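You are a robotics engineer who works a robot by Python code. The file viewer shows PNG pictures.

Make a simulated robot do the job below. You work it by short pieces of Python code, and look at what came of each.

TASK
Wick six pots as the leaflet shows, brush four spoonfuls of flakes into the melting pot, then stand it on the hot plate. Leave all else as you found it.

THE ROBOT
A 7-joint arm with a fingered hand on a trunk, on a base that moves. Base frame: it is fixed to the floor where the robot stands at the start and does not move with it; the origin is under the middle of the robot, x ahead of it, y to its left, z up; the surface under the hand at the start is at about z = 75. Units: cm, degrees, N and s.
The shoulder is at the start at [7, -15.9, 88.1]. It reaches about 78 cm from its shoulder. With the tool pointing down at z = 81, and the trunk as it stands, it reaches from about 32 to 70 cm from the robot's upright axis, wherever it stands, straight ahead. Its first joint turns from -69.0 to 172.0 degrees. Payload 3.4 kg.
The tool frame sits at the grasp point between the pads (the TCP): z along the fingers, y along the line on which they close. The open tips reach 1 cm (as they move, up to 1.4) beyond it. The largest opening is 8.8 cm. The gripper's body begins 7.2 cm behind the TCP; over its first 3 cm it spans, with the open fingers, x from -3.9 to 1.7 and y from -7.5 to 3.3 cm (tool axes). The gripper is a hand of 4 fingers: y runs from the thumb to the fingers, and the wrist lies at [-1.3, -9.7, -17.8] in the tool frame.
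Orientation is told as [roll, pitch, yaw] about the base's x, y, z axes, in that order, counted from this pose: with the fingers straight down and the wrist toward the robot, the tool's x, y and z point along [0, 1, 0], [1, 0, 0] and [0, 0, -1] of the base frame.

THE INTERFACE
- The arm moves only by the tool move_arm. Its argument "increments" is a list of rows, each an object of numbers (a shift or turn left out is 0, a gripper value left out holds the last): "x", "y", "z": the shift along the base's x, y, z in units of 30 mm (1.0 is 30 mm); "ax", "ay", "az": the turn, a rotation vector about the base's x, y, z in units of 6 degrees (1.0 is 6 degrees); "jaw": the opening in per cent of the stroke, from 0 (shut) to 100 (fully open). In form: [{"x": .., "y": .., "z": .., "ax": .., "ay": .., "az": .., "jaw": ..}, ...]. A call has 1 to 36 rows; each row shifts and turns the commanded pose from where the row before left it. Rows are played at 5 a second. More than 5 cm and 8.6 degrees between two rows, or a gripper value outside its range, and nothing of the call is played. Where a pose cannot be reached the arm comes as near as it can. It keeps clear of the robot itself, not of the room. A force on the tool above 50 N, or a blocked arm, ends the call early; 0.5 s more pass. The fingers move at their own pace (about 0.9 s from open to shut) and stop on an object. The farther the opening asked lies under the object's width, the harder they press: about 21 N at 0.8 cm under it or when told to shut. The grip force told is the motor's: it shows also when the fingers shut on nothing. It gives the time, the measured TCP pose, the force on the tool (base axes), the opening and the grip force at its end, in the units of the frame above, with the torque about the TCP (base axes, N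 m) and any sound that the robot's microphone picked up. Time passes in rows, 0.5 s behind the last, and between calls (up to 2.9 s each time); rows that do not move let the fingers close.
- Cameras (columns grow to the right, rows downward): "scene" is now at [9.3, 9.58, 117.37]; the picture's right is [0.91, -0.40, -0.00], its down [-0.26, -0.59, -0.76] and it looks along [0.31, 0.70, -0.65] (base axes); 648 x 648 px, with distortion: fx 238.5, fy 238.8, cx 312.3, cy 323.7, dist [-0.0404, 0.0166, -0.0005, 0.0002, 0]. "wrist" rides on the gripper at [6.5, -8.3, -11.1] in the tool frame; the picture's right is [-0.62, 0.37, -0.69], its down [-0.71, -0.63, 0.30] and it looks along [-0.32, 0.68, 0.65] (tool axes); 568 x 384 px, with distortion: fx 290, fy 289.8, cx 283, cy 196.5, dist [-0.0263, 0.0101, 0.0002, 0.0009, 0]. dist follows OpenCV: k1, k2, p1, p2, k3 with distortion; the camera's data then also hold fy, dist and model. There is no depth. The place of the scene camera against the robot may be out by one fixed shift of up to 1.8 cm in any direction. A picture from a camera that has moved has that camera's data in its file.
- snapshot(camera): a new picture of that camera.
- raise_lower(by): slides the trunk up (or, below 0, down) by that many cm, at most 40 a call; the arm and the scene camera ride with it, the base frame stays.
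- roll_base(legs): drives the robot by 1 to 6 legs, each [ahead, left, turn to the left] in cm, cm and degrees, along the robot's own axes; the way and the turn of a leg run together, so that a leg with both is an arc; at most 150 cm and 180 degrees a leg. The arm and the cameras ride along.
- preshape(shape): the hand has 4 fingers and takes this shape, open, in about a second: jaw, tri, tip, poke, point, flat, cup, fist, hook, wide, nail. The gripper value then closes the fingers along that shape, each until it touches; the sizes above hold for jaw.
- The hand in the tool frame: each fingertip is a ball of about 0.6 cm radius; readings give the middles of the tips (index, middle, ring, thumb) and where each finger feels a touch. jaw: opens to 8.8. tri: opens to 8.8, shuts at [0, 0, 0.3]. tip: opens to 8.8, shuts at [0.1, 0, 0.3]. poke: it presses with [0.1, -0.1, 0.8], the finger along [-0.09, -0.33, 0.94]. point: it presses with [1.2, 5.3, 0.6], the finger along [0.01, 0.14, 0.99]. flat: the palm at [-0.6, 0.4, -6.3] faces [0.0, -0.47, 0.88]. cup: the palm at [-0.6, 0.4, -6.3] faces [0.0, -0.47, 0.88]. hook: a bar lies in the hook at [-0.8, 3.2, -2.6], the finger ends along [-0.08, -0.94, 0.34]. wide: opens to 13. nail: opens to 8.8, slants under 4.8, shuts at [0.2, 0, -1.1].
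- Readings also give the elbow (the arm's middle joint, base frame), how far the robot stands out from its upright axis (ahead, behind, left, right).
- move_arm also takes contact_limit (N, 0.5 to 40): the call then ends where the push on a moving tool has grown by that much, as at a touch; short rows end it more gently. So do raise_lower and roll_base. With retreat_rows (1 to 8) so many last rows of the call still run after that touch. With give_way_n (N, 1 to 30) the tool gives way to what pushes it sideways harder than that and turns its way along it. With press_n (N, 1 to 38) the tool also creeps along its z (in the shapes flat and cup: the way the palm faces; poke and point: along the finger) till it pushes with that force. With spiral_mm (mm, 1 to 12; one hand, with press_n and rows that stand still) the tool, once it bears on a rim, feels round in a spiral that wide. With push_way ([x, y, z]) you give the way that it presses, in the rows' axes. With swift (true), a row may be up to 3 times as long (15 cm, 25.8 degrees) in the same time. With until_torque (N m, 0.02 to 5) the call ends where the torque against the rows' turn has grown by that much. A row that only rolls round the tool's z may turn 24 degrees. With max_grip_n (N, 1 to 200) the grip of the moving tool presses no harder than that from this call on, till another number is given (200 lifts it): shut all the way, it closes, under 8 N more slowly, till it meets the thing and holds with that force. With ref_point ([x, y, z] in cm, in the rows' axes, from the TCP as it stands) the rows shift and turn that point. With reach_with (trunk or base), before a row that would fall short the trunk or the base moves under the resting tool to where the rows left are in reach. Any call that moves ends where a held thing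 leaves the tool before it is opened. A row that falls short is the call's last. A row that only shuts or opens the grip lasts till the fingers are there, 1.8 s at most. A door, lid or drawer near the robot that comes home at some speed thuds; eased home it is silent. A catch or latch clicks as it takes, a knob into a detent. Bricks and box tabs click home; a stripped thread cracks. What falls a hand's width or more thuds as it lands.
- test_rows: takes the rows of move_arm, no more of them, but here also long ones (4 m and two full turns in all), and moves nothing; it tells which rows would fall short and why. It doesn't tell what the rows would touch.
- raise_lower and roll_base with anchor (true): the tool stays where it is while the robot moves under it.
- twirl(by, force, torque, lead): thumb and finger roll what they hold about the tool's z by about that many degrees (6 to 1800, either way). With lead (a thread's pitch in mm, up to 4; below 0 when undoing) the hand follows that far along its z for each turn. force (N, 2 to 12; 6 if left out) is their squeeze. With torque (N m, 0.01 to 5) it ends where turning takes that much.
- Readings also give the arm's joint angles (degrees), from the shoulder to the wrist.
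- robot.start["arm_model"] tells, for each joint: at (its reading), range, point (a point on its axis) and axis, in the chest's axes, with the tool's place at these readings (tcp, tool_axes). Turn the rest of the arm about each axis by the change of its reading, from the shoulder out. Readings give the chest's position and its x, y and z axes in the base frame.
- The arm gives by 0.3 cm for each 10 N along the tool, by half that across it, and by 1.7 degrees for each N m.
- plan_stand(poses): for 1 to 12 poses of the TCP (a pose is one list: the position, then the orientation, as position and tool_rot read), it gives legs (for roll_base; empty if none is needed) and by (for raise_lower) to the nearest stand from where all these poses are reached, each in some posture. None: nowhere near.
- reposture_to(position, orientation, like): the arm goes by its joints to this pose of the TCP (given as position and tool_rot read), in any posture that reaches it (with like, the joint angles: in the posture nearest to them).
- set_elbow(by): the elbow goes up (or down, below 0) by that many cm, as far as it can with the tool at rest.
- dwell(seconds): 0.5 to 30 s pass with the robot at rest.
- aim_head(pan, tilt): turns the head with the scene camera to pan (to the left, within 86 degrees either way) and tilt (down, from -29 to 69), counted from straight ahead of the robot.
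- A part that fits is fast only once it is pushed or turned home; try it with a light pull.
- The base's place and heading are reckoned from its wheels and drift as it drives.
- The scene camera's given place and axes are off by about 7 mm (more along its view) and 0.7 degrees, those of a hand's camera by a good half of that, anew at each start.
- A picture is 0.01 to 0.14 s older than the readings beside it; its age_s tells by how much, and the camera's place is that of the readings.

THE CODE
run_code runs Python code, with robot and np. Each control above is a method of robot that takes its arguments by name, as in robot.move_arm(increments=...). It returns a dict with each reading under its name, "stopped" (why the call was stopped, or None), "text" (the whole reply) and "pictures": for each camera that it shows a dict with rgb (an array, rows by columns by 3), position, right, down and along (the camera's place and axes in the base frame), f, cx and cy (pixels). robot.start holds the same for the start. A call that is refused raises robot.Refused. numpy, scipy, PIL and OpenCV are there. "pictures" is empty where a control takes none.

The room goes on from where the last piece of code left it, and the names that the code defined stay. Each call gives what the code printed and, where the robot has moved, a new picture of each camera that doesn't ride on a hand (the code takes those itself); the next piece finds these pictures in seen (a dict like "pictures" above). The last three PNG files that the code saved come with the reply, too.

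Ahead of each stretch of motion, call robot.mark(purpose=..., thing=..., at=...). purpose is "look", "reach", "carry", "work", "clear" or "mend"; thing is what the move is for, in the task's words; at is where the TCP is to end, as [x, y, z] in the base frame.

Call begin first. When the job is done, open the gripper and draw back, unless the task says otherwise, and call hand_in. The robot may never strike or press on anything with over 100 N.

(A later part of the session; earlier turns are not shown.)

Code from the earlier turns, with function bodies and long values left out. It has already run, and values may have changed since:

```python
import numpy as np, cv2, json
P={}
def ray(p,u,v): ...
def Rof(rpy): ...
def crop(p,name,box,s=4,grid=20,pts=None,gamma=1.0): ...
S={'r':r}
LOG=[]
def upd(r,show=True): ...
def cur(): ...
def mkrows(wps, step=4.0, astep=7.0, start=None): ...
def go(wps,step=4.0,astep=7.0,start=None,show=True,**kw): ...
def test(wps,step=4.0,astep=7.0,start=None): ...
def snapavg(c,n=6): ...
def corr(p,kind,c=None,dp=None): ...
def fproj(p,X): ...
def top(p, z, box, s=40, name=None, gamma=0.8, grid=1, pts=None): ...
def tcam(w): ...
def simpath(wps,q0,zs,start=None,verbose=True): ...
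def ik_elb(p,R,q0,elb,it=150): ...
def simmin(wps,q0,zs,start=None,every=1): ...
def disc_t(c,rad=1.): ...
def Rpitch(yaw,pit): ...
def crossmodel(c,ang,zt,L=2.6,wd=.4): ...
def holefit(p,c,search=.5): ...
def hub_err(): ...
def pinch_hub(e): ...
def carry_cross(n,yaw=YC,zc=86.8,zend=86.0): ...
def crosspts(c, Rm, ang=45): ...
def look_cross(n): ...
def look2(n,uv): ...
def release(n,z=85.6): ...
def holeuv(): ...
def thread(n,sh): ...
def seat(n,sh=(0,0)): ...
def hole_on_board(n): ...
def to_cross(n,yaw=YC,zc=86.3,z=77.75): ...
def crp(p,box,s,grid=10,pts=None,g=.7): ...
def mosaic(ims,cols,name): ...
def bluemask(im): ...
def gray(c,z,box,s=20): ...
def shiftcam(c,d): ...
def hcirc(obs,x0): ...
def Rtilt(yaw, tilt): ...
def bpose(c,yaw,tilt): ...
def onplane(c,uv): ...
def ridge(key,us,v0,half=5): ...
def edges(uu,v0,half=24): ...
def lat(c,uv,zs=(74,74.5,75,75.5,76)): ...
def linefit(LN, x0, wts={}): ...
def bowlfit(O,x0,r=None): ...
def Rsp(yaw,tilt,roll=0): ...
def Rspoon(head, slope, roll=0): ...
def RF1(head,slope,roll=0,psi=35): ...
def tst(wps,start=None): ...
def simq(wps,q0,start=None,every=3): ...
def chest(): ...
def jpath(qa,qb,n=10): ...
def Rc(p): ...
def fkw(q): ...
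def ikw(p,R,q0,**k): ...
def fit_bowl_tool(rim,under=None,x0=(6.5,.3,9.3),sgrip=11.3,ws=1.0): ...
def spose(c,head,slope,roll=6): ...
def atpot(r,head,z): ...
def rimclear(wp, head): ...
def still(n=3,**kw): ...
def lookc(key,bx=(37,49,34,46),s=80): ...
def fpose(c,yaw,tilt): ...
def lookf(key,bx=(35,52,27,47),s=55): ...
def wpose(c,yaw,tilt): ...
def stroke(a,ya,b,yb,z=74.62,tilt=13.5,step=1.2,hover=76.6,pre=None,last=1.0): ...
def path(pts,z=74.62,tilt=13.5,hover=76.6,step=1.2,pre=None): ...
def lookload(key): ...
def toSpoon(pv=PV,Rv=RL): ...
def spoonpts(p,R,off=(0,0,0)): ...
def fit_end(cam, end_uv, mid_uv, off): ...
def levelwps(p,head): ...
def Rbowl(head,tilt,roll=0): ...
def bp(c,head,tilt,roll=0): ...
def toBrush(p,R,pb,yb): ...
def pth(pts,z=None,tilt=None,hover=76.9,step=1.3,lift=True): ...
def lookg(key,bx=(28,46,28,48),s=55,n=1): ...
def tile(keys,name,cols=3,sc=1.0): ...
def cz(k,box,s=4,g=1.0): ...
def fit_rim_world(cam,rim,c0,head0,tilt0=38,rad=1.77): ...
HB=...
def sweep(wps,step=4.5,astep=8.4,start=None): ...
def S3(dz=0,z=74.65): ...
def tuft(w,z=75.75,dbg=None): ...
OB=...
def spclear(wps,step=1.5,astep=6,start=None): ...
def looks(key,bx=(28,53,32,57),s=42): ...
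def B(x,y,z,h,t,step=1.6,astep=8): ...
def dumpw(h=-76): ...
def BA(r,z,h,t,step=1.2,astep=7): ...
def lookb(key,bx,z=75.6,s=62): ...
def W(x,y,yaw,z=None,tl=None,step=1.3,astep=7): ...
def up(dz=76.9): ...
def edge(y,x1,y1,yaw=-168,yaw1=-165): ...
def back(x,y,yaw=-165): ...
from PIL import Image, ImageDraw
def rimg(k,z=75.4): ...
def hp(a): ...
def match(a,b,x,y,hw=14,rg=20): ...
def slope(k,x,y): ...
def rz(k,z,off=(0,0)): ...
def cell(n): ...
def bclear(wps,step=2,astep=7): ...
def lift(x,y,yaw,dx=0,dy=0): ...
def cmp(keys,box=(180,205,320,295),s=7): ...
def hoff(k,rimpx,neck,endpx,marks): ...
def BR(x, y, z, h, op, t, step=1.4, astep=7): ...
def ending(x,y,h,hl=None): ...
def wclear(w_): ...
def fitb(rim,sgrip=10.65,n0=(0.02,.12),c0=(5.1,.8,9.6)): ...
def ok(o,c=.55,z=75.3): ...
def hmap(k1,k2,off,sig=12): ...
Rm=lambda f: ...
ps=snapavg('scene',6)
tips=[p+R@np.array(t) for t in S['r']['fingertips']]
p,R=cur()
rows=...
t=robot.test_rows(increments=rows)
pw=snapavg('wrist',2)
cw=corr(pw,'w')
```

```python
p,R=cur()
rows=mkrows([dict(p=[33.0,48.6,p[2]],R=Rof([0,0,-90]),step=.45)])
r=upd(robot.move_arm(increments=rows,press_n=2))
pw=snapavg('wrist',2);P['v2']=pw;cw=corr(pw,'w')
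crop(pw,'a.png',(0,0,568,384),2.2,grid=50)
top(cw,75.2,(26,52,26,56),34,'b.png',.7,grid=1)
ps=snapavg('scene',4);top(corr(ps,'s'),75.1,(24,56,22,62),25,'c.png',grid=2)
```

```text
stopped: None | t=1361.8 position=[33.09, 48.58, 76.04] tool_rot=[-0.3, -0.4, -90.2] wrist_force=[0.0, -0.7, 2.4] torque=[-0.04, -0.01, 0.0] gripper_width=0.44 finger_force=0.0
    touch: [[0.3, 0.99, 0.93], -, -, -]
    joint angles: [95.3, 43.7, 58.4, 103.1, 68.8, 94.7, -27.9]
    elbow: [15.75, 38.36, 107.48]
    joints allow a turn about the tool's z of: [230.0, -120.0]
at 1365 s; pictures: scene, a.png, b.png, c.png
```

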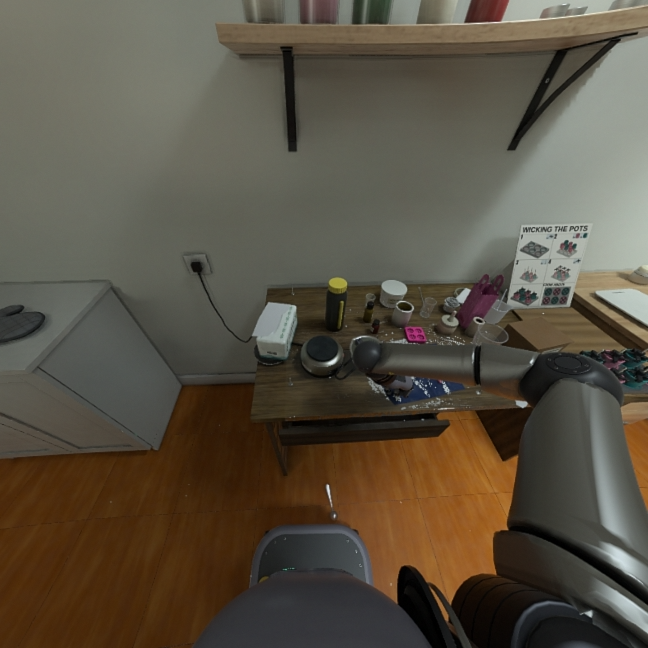

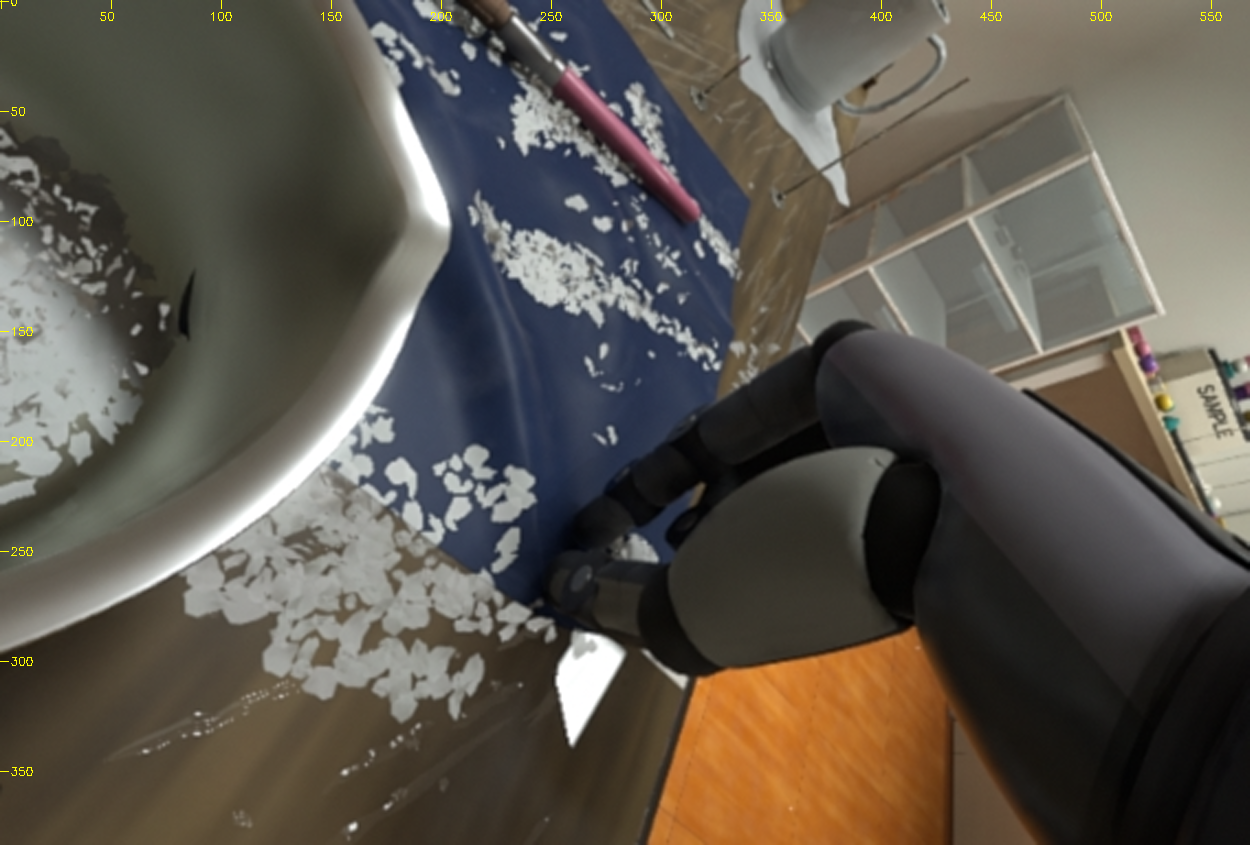

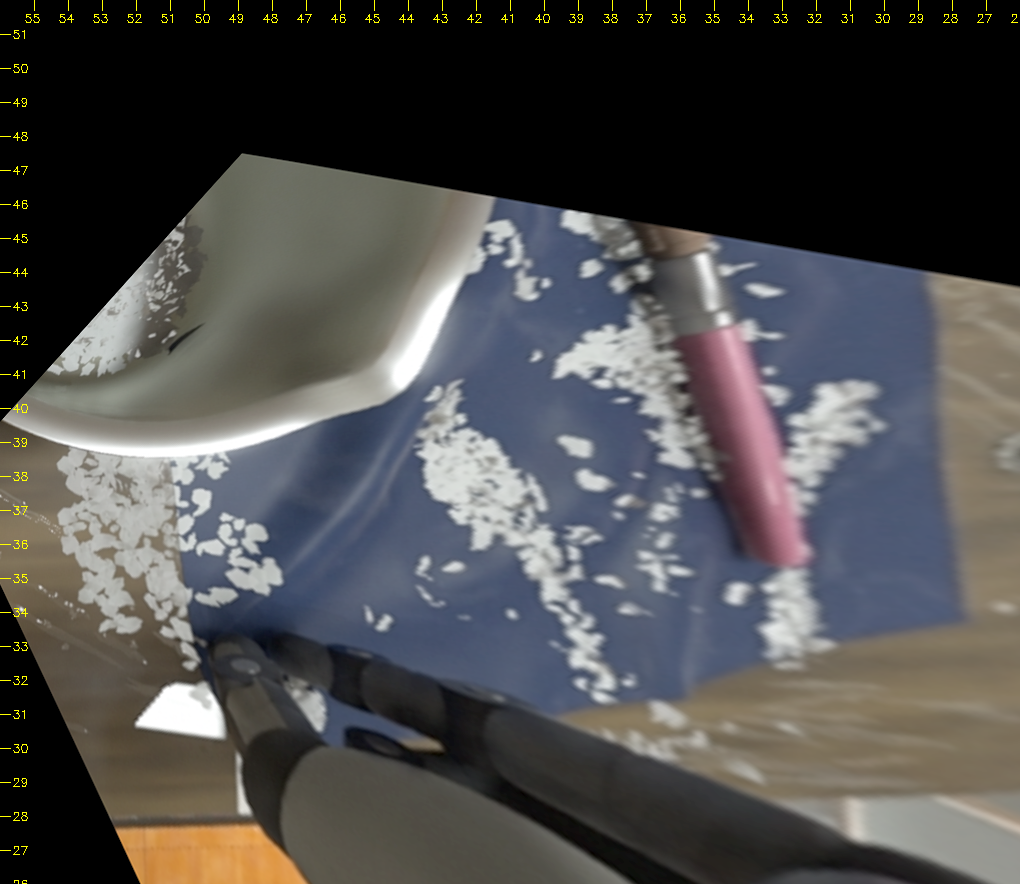

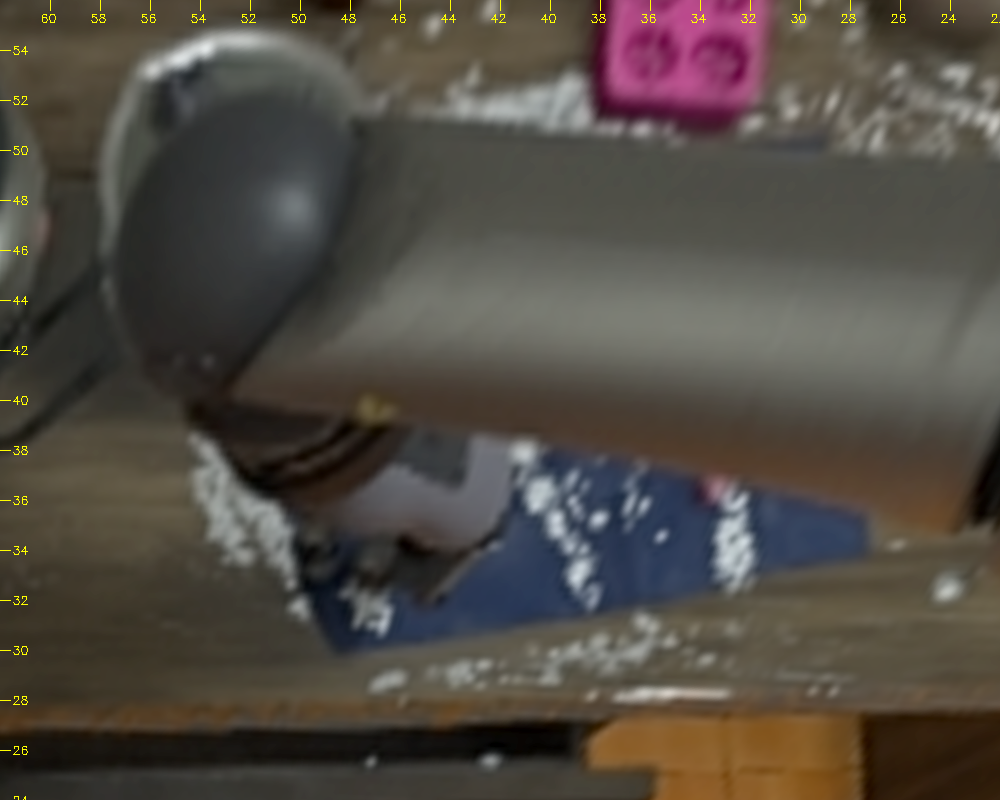

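```python
print(HB); print(OB)
for yaw in (10,-80):
    wps=[dict(p=[33.1,48.6,79],R=Rof([0,0,-90])),dict(p=[38,51,87],R=Rof([0,0,(-90+yaw)/2]),astep=8),dict(p=[44.65,53.4,86],R=Rof([0,0,yaw]),astep=8),dict(p=[44.65,53.4,78.5]),dict(p=[44.65,53.4,87.5]),dict(p=[45.03,67.37,87.5]),dict(p=[45.03,67.37,84.8])]
    test(wps)
print([ (l['t'],l['gripper_width'],l['fingertips']) for l in LOG if l.get('shape')=='wide'][:10])
print([ (l['t'],l['gripper_width'],l['fingertips']) for l in LOG if l.get('shape')=='jaw' and l['gripper_width']>6][:10])
```

```text
[[  0.    1.6   0.5]
 [  0.   -1.6   0.5]
 [  0.5   4.3  -3.5]
 [ -3.1   3.   -4.5]
 [  0.   -4.4  -4. ]
 [ -3.9   3.3  -7.2]
 [  1.7   3.3  -7.2]
 [ -3.9  -7.5  -7.2]
 [  1.7  -7.5  -7.2]
 [  6.5  -8.3 -11.1]
 [ -1.3  -9.7 -17.8]]
[[49.85 53.4  80.55]
 [49.83 53.85 80.55]
 [49.77 54.3  80.55]
 [49.68 54.75 80.55]
 [49.57 55.19 80.55]
 [49.47 55.65 80.55]
 [49.4  56.14 80.55]
 [49.35 56.69 80.55]
 [49.24 57.25 80.55]
 [48.96 57.71 80.55]
 [48.5  57.99 80.55]
 [47.94 58.1  80.55]
 [47.39 58.15 80.55]
 [46.9  58.22 80.55]
 [46.44 58.32 80.55]
 [46.   58.43 80.55]
 [45.55 58.52 80.55]
 [45.1  58.58 80.55]
 [44.65 58.6  80.55]
 [44.2  58.58 80.55]
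 [43.75 58.52 80.55]
 [43.3  58.42 80.55]
 [42.87 58.29 80.55]
 [42.45 58.11 80.55]
 [42.05 57.9  80.55]
 [41.67 57.66 80.55]
 [41.31 57.38 80.55]
 [40.97 57.08 80.55]
 [40.67 56.74 80.55]
 [40.39 56.38 80.55]
 [40.15 56.   80.55]
 [39.94 55.6  80.55]
 [39.76 55.18 80.55]
 [39.63 54.75 80.55]
 [39.53 54.3  80.55]
 [39.47 53.85 80.55]
 [39.45 53.4  80.55]
 [39.47 52.95 80.55]
 [39.53 52.5  80.55]
 [39.62 52.05 80.55]
 [39.73 51.61 80.55]
 [39.83 51.15 80.55]
 [39.9  50.66 80.55]
 [39.95 50.11 80.55]
 [40.06 49.55 80.55]
 [40.34 49.09 80.55]
 [40.8  48.81 80.55]
 [41.36 48.7  80.55]
 [41.91 48.65 80.55]
 [42.4  48.58 80.55]
 [42.86 48.48 80.55]
 [43.3  48.37 80.55]
 [43.75 48.28 80.55]
 [44.2  48.22 80.55]
 [44.65 48.2  80.55]
 [45.1  48.22 80.55]
 [45.55 48.28 80.55]
 [46.   48.38 80.55]
 [46.43 48.51 80.55]
 [46.85 48.69 80.55]
 [47.25 48.9  80.55]
 [47.63 49.14 80.55]
 [47.99 49.42 80.55]
 [48.33 49.72 80.55]
 [48.63 50.06 80.55]
 [48.91 50.42 80.55]
 [49.15 50.8  80.55]
 [49.36 51.2  80.55]
 [49.54 51.62 80.55]
 [49.67 52.05 80.55]
 [49.77 52.5  80.55]
 [49.83 52.95 80.55]
 [49.25 53.4  78.3 ]
 [49.23 53.8  78.3 ]
 [49.18 54.2  78.3 ]
 [49.09 54.59 78.3 ]
 [48.97 54.97 78.3 ]
 [48.82 55.34 78.3 ]
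 [48.63 55.7  78.3 ]
 [48.42 56.04 78.3 ]
 [48.17 56.36 78.3 ]
 [47.9  56.65 78.3 ]
 [47.61 56.92 78.3 ]
 [47.29 57.17 78.3 ]
 [46.95 57.38 78.3 ]
 [46.59 57.57 78.3 ]
 [46.22 57.72 78.3 ]
 [45.84 57.84 78.3 ]
 [45.45 57.93 78.3 ]
 [45.05 57.98 78.3 ]
 [44.65 58.   78.3 ]
 [44.25 57.98 78.3 ]
 [43.85 57.93 78.3 ]
 [43.46 57.84 78.3 ]
 [43.08 57.72 78.3 ]
 [42.71 57.57 78.3 ]
 [42.35 57.38 78.3 ]
 [42.01 57.17 78.3 ]
 [41.69 56.92 78.3 ]
 [41.4  56.65 78.3 ]
 [41.13 56.36 78.3 ]
 [40.88 56.04 78.3 ]
 [40.67 55.7  78.3 ]
 [40.48 55.34 78.3 ]
 [40.33 54.97 78.3 ]
 [40.21 54.59 78.3 ]
 [40.12 54.2  78.3 ]
 [40.07 53.8  78.3 ]
 [40.05 53.4  78.3 ]
 [40.07 53.   78.3 ]
 [40.12 52.6  78.3 ]
 [40.21 52.21 78.3 ]
 [40.33 51.83 78.3 ]
 [40.48 51.46 78.3 ]
 [40.67 51.1  78.3 ]
 [40.88 50.76 78.3 ]
 [41.13 50.44 78.3 ]
 [41.4  50.15 78.3 ]
 [41.69 49.88 78.3 ]
 [42.01 49.63 78.3 ]
 [42.35 49.42 78.3 ]
 [42.71 49.23 78.3 ]
 [43.08 49.08 78.3 ]
 [43.46 48.96 78.3 ]
 [43.85 48.87 78.3 ]
 [44.25 48.82 78.3 ]
 [44.65 48.8  78.3 ]
 [45.05 48.82 78.3 ]
 [45.45 48.87 78.3 ]
 [45.84 48.96 78.3 ]
 [46.22 49.08 78.3 ]
 [46.59 49.23 78.3 ]
 [46.95 49.42 78.3 ]
 [47.29 49.63 78.3 ]
 [47.61 49.88 78.3 ]
 [47.9  50.15 78.3 ]
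 [48.17 50.44 78.3 ]
 [48.42 50.76 78.3 ]
 [48.63 51.1  78.3 ]
 [48.82 51.46 78.3 ]
 [48.97 51.83 78.3 ]
 [49.09 52.21 78.3 ]
 [49.18 52.6  78.3 ]
 [49.23 53.   78.3 ]
 [41.3  57.8  80.7 ]
 [40.92 58.17 80.7 ]
 [40.54 58.53 80.7 ]
 [40.16 58.9  80.7 ]
 [39.78 59.27 80.7 ]
 [39.4  59.63 80.7 ]
 [39.02 60.   80.7 ]
 [38.64 60.37 80.7 ]
 [38.26 60.73 80.7 ]
 [37.88 61.1  80.7 ]
 [37.5  61.47 80.7 ]
 [37.12 61.83 80.7 ]
 [36.74 62.2  80.7 ]
 [36.36 62.57 80.7 ]
 [35.98 62.93 80.7 ]
 [35.6  63.3  80.7 ]
 [39.5  55.7  80.7 ]
 [39.11 56.07 80.7 ]
 [38.71 56.45 80.7 ]
 [38.32 56.82 80.7 ]
 [37.93 57.19 80.7 ]
 [37.53 57.57 80.7 ]
 [37.14 57.94 80.7 ]
 [36.75 58.31 80.7 ]
 [36.35 58.69 80.7 ]
 [35.96 59.06 80.7 ]
 [35.57 59.43 80.7 ]
 [35.17 59.81 80.7 ]
 [34.78 60.18 80.7 ]
 [34.39 60.55 80.7 ]
 [33.99 60.93 80.7 ]
 [33.6  61.3  80.7 ]
 [34.2  62.6  80.7 ]]
25 every row is in reach
fingertips at the last pose, as now bent (base frame): [[45.8, 67.6, 84.4], [44.9, 66.6, 88.6], [44.8, 65.2, 89.4], [44.1, 67.2, 84.5]]
16 every row is in reach
fingertips at the last pose, as now bent (base frame): [[45.2, 66.6, 84.4], [44.2, 67.5, 88.6], [42.8, 67.6, 89.4], [44.8, 68.3, 84.5]]
[]
[(5.2, 8.76, [[0.46, 4.97, 0.23], [-0.93, 4.99, 0.34], [-2.33, 5.0, -0.06], [-0.01, -4.94, 0.17]])]
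at 1369 s; pictures: scene
```

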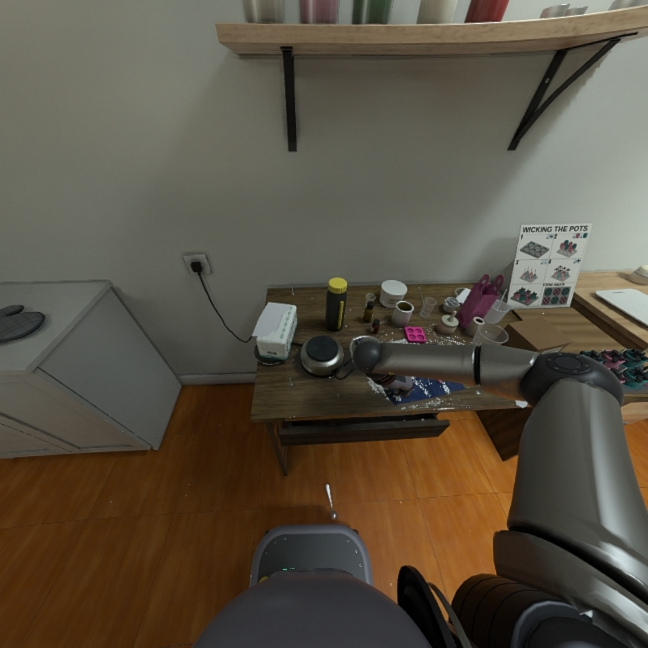

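```python
robot.mark(purpose='reach',thing='the melting pot',at=[44.58,53.79,78.5])
wps=[dict(p=[33.1,48.6,78.0],R=Rof([0,0,-90]),step=2.0),dict(p=[35.5,49.5,83.5],R=Rof([0,0,-58]),astep=8.2),dict(p=[44.58,53.79,84.5],R=Rof([0,0,10]),astep=8.2)]
t=test(wps)
if 'every row' in t['text']:
    r=go(wps)
    r=upd(robot.preshape(shape='wide'))
    print(r['fingertips'])
pw=snapavg('wrist',3);P['v3']=pw;cw=corr(pw,'w')
crop(pw,'a.png',(0,0,568,384),2.2,grid=50)
top(cw,80.7,(32,56,42,74),32,'b.png',.7,grid=1,pts=[(44.65,53.4,5.27)])
ps=snapavg('scene',4);P['v3s']=ps;crop(ps,'c.png',(290,270,470,430),6)
```

```text
14 every row is in reach
fingertips at the last pose, as now bent (base frame): [[45.3, 54.1, 84.1], [44.4, 53.1, 88.3], [44.4, 51.7, 89.1], [43.7, 53.7, 84.2]]
stopped: None | t=1372.3 position=[44.7, 53.76, 84.37] tool_rot=[-0.1, 0.6, 10.2] wrist_force=[-0.5, 0.4, 0.3] torque=[0.03, 0.01, 0.0] gripper_width=0.18 finger_force=0.1
    joint angles: [109.0, 51.7, 56.2, 98.1, 72.2, 40.9, -133.8]
    elbow: [12.45, 35.2, 112.09]
    joints allow a turn about the tool's z of: [150.0, -10.0]
stopped: None | t=1373.3 position=[44.68, 53.73, 84.37] tool_rot=[0.1, 0.6, 10.0] wrist_force=[0.2, -0.8, 0.0] torque=[0.02, -0.01, 0.03] gripper_width=12.55 finger_force=0.2
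    joint angles: [109.0, 51.7, 56.2, 98.2, 72.1, 40.9, -133.6]
    elbow: [12.45, 35.2, 112.09]
[[0.53, 6.92, -1.08], [-0.91, 6.64, -0.81], [-2.28, 6.32, -1.03], [-0.09, -6.84, -0.99]]
at 1377 s; pictures: scene, a.png, b.png, c.png
```

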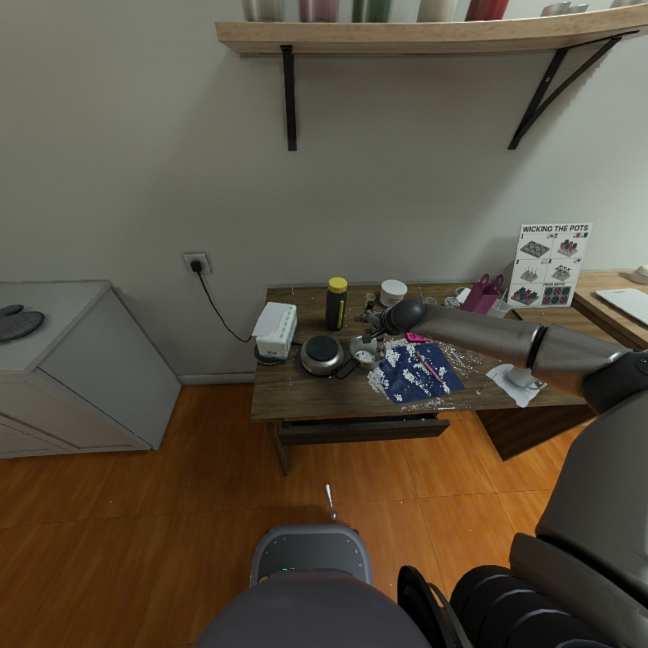

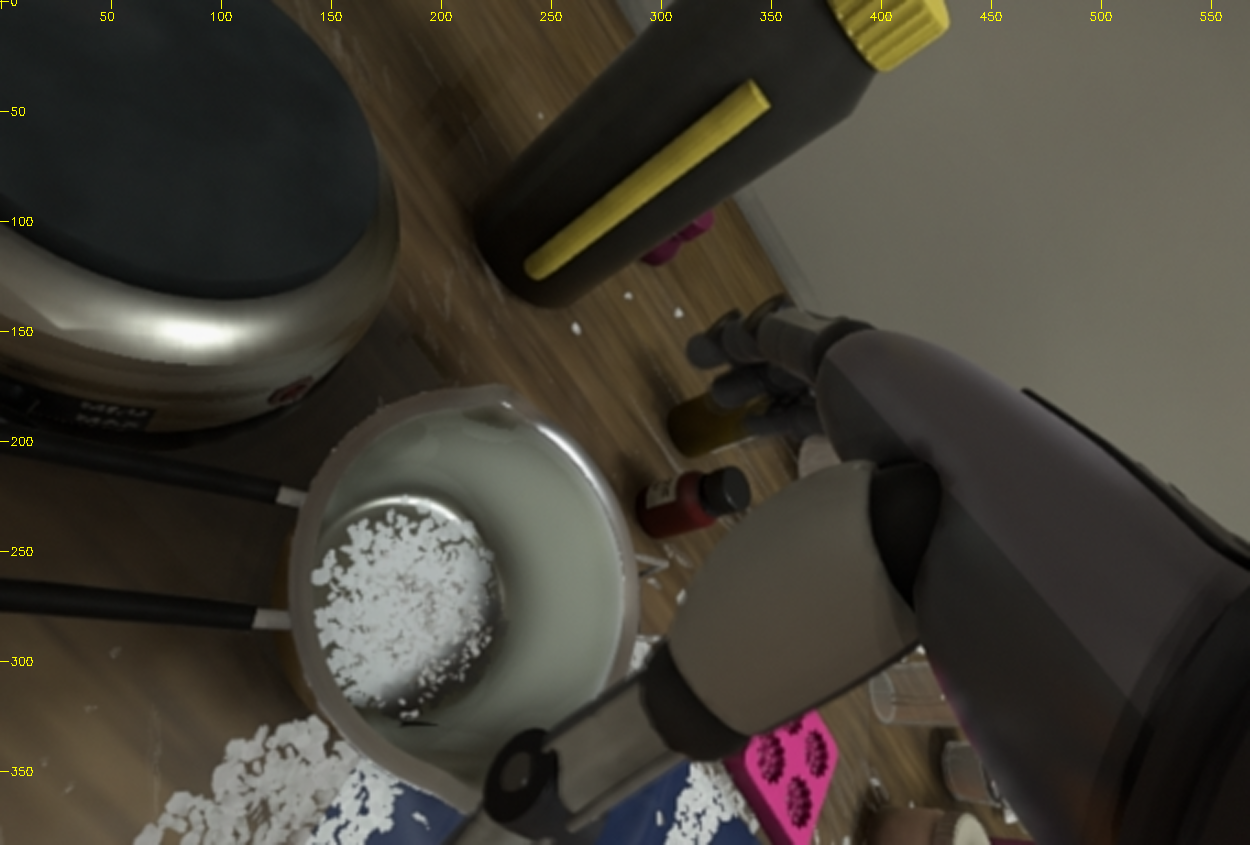

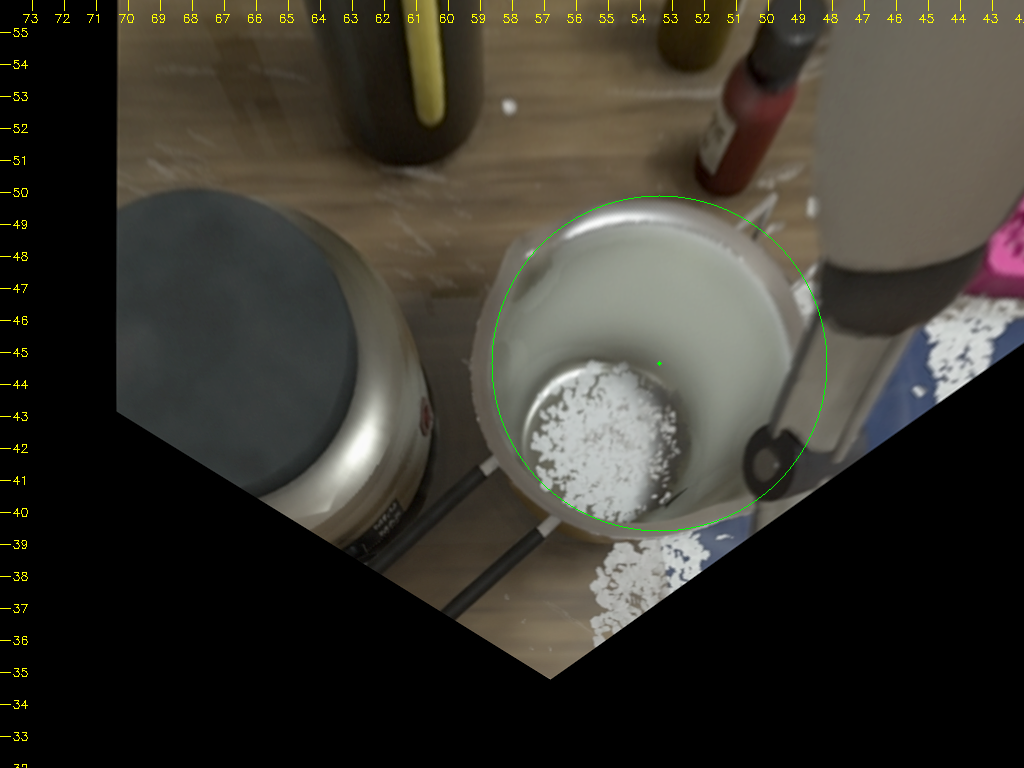

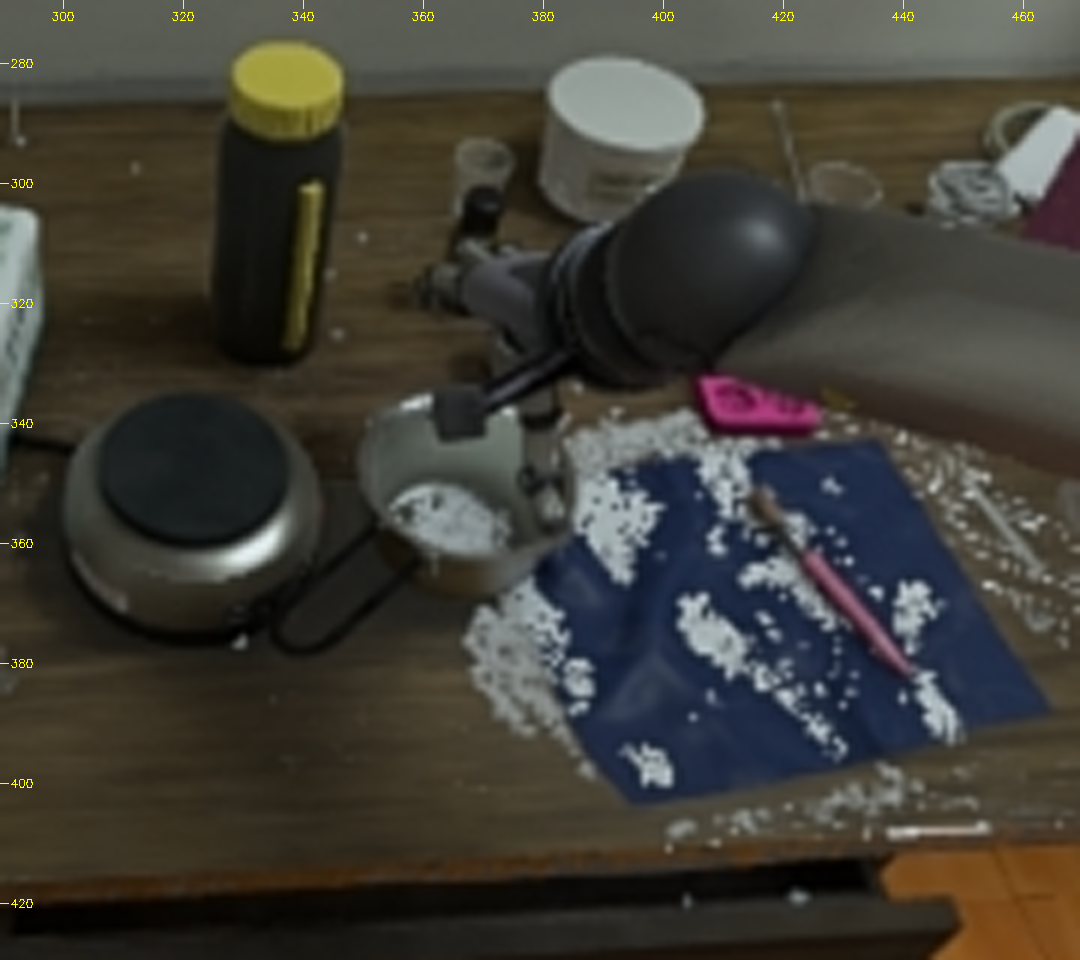

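```python
top(cw,80.7,(37,52,47,62),60,'a.png',.7,grid=1,pts=[(44.42,54.03,5.22)])
top(cw,81.4,(37,52,60,75),60,'b.png',.6,grid=1,pts=[(45.03,67.37,4.58)])
cs=corr(ps,'s')
im1=top(cs,80.7,(37,52,47,62),34,None,.7,grid=1,pts=[(44.42,54.03,5.22)]);im2=top(cs,81.4,(37,52,60,75),34,None,.6,grid=1,pts=[(45.03,67.37,4.58)])
Image.fromarray(np.hstack([im2,im1])).save('c.png')
```

```text
at 1377 s; pictures: a.png, b.png, c.png
```

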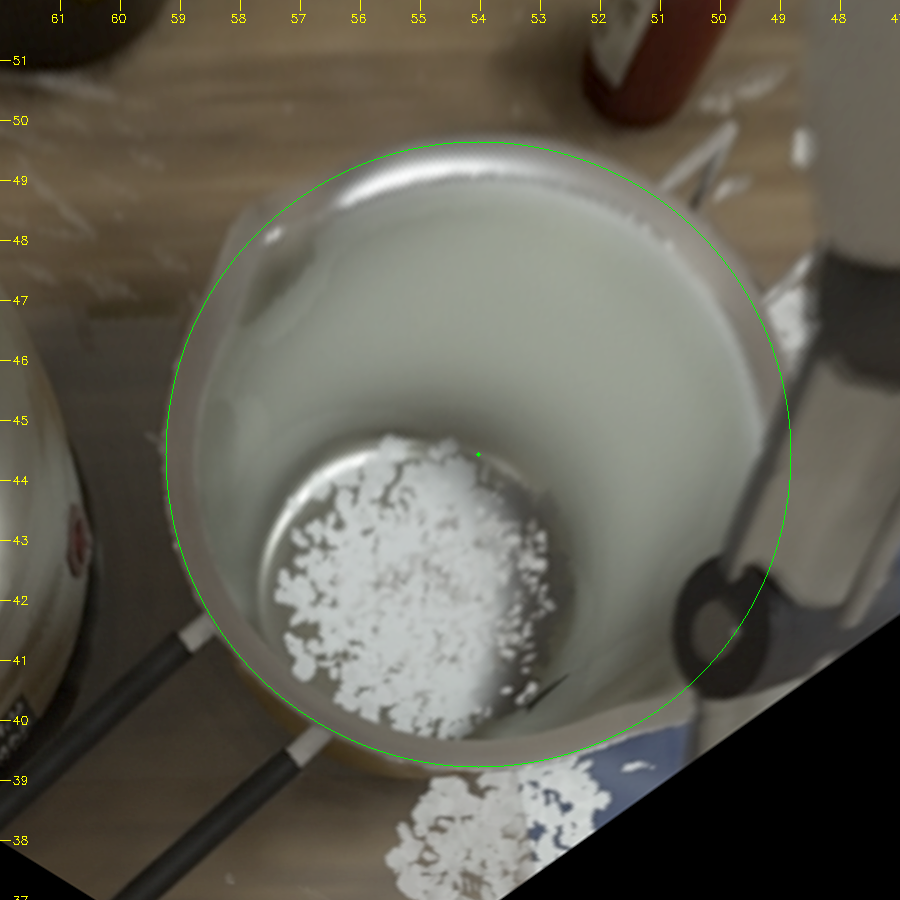

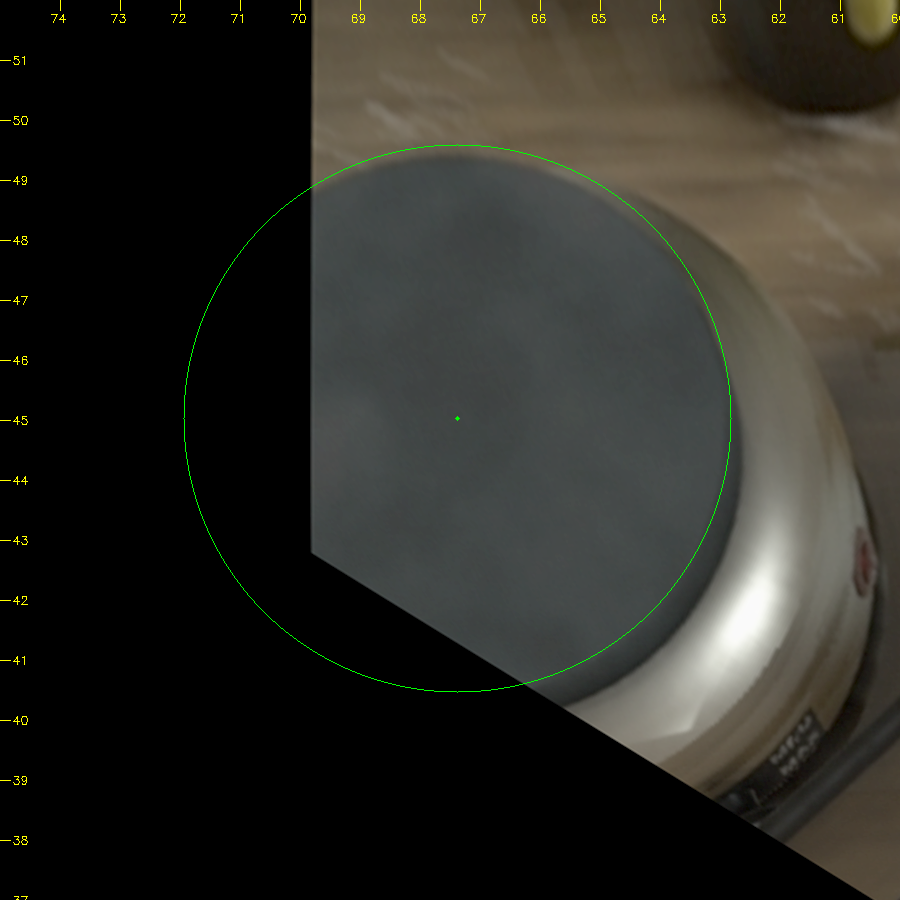

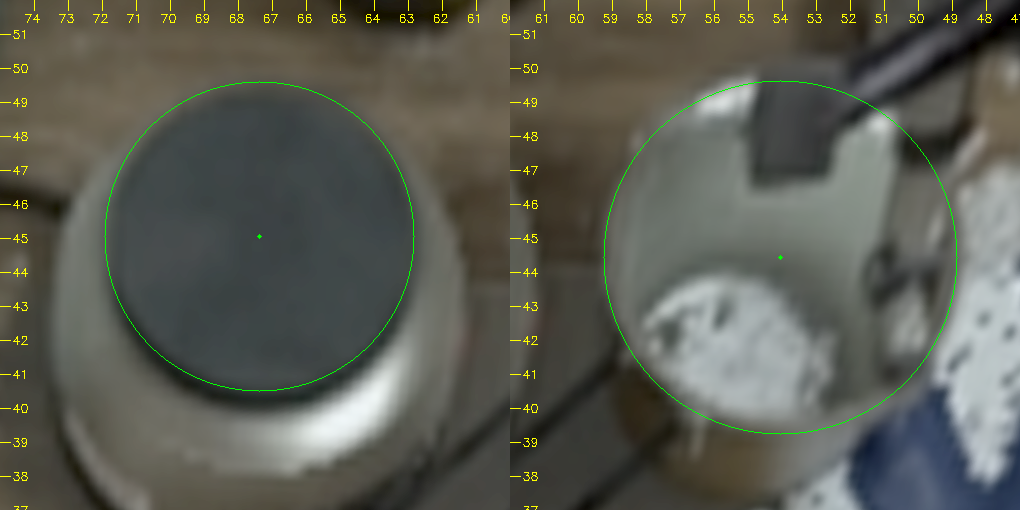

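```python
robot.mark(purpose='reach',thing='the melting pot',at=[44.38,54.45,78.6])
r=go([dict(p=[44.38,54.45,82.5],R=Rof([0,0,10]),step=2.0),dict(p=[44.38,54.45,78.6],step=1.3)],contact_limit=4)
if not r['stopped']:
    r=upd(robot.move_arm(increments=[dict(jaw=45),{}],max_grip_n=12))
    print(r['fingertips'],r.get('touch'))
pw=snapavg('wrist',2);P['v4']=pw;cw=corr(pw,'w')
crop(pw,'a.png',(0,0,568,384),2.2,grid=50)
top(cw,80.7,(37,52,47,62),50,'b.png',.7,grid=1,pts=[(44.42,54.03,5.22)])
```

```text
stopped: stopped in row 6: the force on the tool changed by as much as was asked; the commanded pose now lies on the row's line, as far along as the tool got | t=1380.0 position=[44.31, 54.66, 79.08] tool_rot=[-0.1, -0.3, 10.2] wrist_force=[0.4, 0.7, 2.2] torque=[-0.05, 0.1, 0.02] gripper_width=12.97 finger_force=0.0
    touch: [-, -, -, [0.1, -5.14, -1.56]]
    joint angles: [103.0, 49.3, 53.9, 97.2, 61.3, 35.7, -123.8]
    elbow: [13.68, 36.09, 109.76]
    joints allow a turn about the tool's z of: [140.0, -10.0]
    stopped in row 6: the force on the tool changed by as much as was asked; the commanded pose now lies on the row's line, as far along as the tool got
at 1380 s; pictures: scene, a.png, b.png
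```

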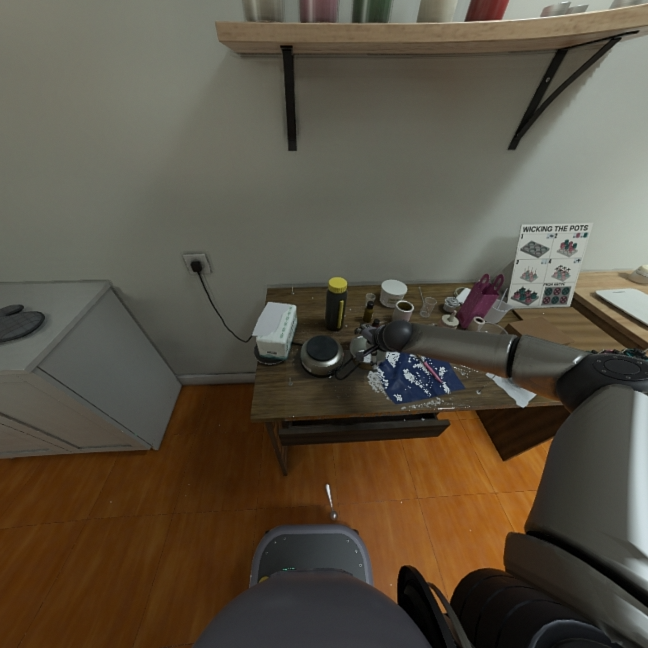

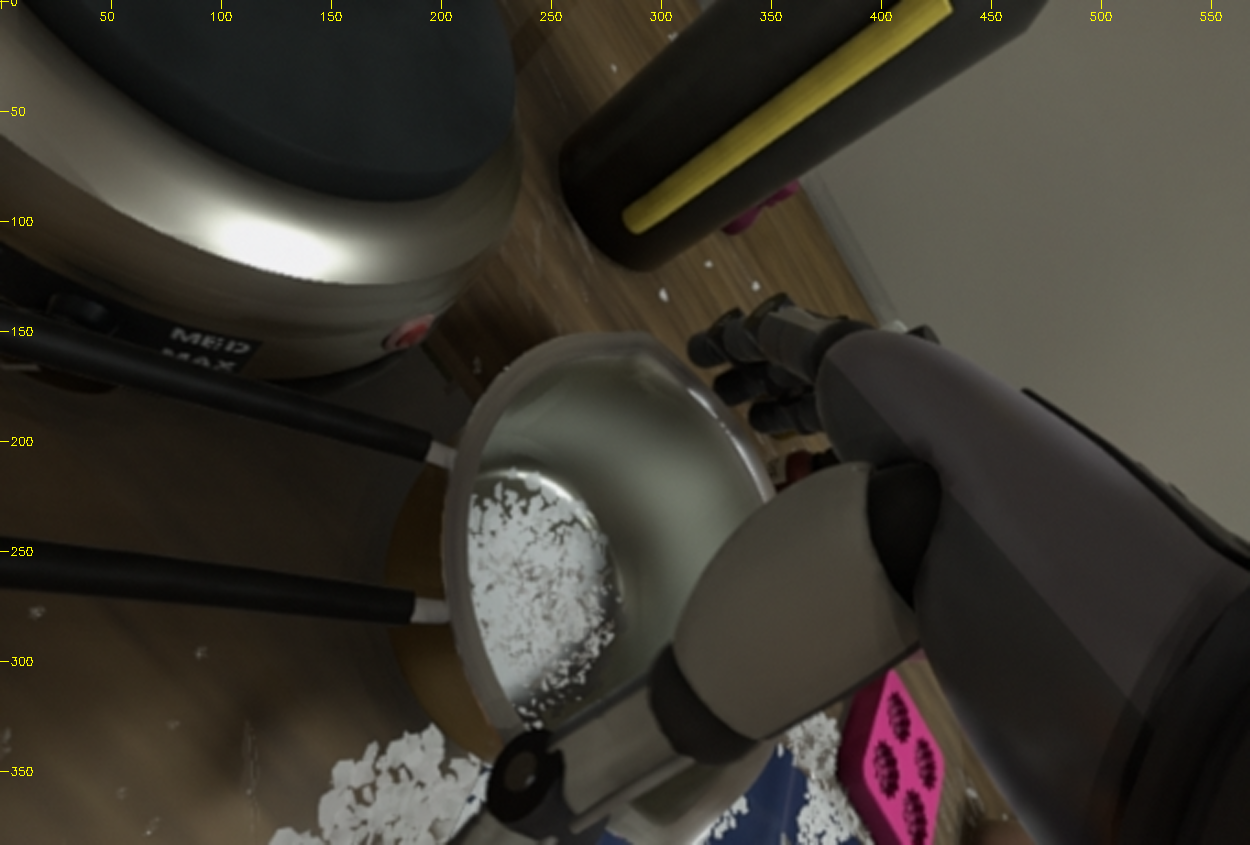

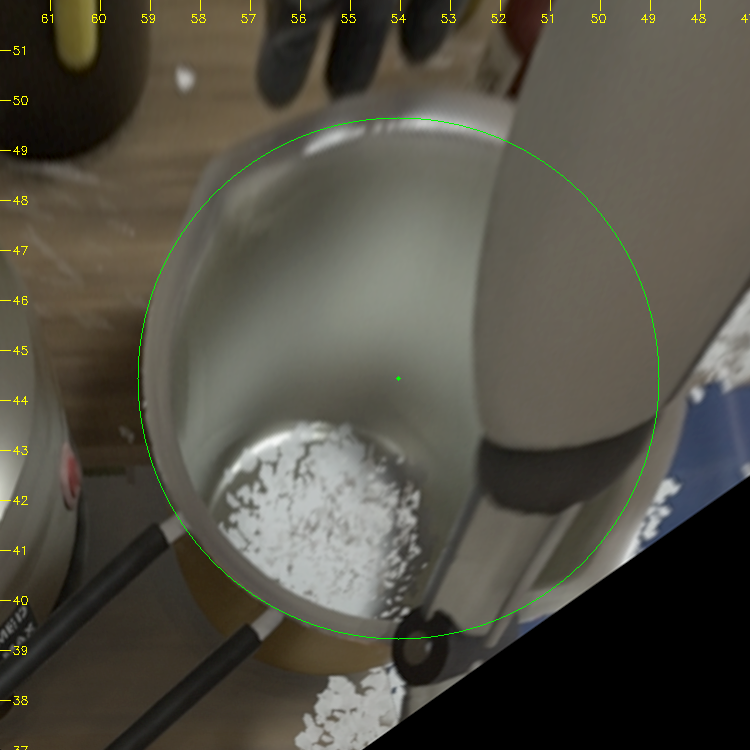

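```python
tcw=tcam(pw)
def onx(px,x=0.4,c=tcw):
    o,d=ray(c,*px) if False else (None,None)
crop(robot.start['pictures']['wrist'],'a.png',(0,0,568,384),2.2,grid=50,gamma=.7)
crop(pw,'b.png',(150,100,420,384),4,grid=20,gamma=.6)
print(S['r']['fingertips'])
```

```text
[[0.45, 7.06, -1.2], [-0.98, 7.16, -1.08], [-2.29, 7.09, -1.42], [0.01, -7.12, -1.33]]
at 1380 s; pictures: a.png, b.png
```

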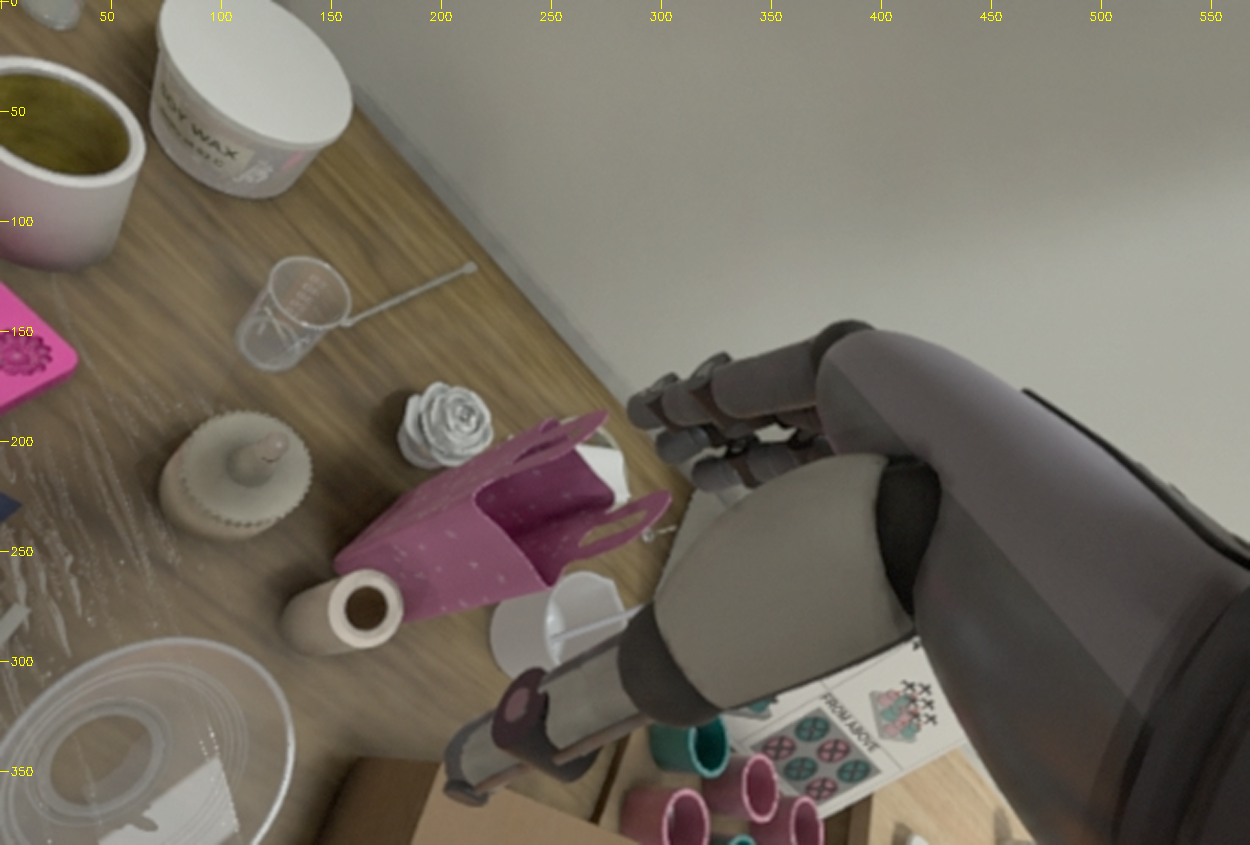

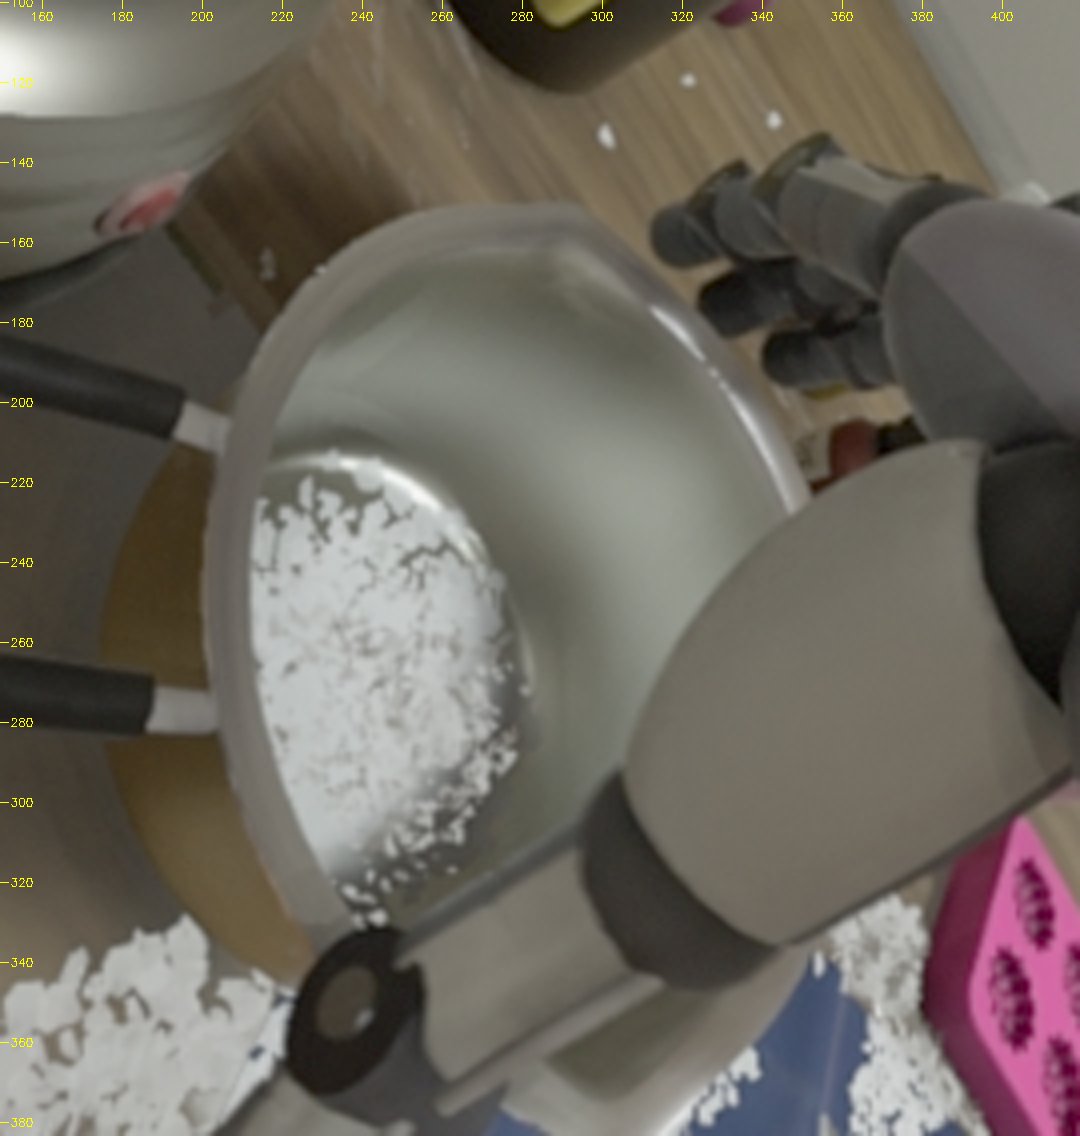

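```python
for px in [(235.5,320),(236,350),(262,263)]:
    o,d=ray(tcw,*px)
    print(px,[np.round(o+d*(x-o[0])/d[0],2) for x in (.6,.8)])
print('tips',fproj(tcw,np.array([[0,-4.94,.17],[0,-7.12,-1.33]])))
for px in [(297,178),(323,170),(327,152),(348,142)]:
    o,d=ray(tcw,*px)
    print(px,[np.round(o+d*(x-o[0])/d[0],2) for x in (1.1,1.4)])
```

```text
(235.5, 320) [array([ 0.6 , -4.38, -1.42]), array([ 0.8 , -4.51, -1.76])]
(236, 350) [array([ 0.6 , -5.47, -2.34]), array([ 0.8 , -5.57, -2.65])]
(262, 263) [array([ 0.6 , -1.61, -1.15]), array([ 0.8 , -1.85, -1.5 ])]
tips [[215.81 342.11]
 [205.39 409.36]]
(297, 178) [array([ 1.1 ,  4.31, -0.95]), array([ 1.4 ,  3.58, -1.53])]
(323, 170) [array([ 1.1 ,  3.77, -3.06]), array([ 1.4 ,  3.07, -3.53])]
(327, 152) [array([ 1.1 ,  5.92, -2.6 ]), array([ 1.4,  5.1, -3.1])]
(348, 142) [array([ 1.1 ,  5.82, -4.09]), array([ 1.4 ,  5.01, -4.49])]
at 1380 s; pictures: none, as the robot has not moved
```

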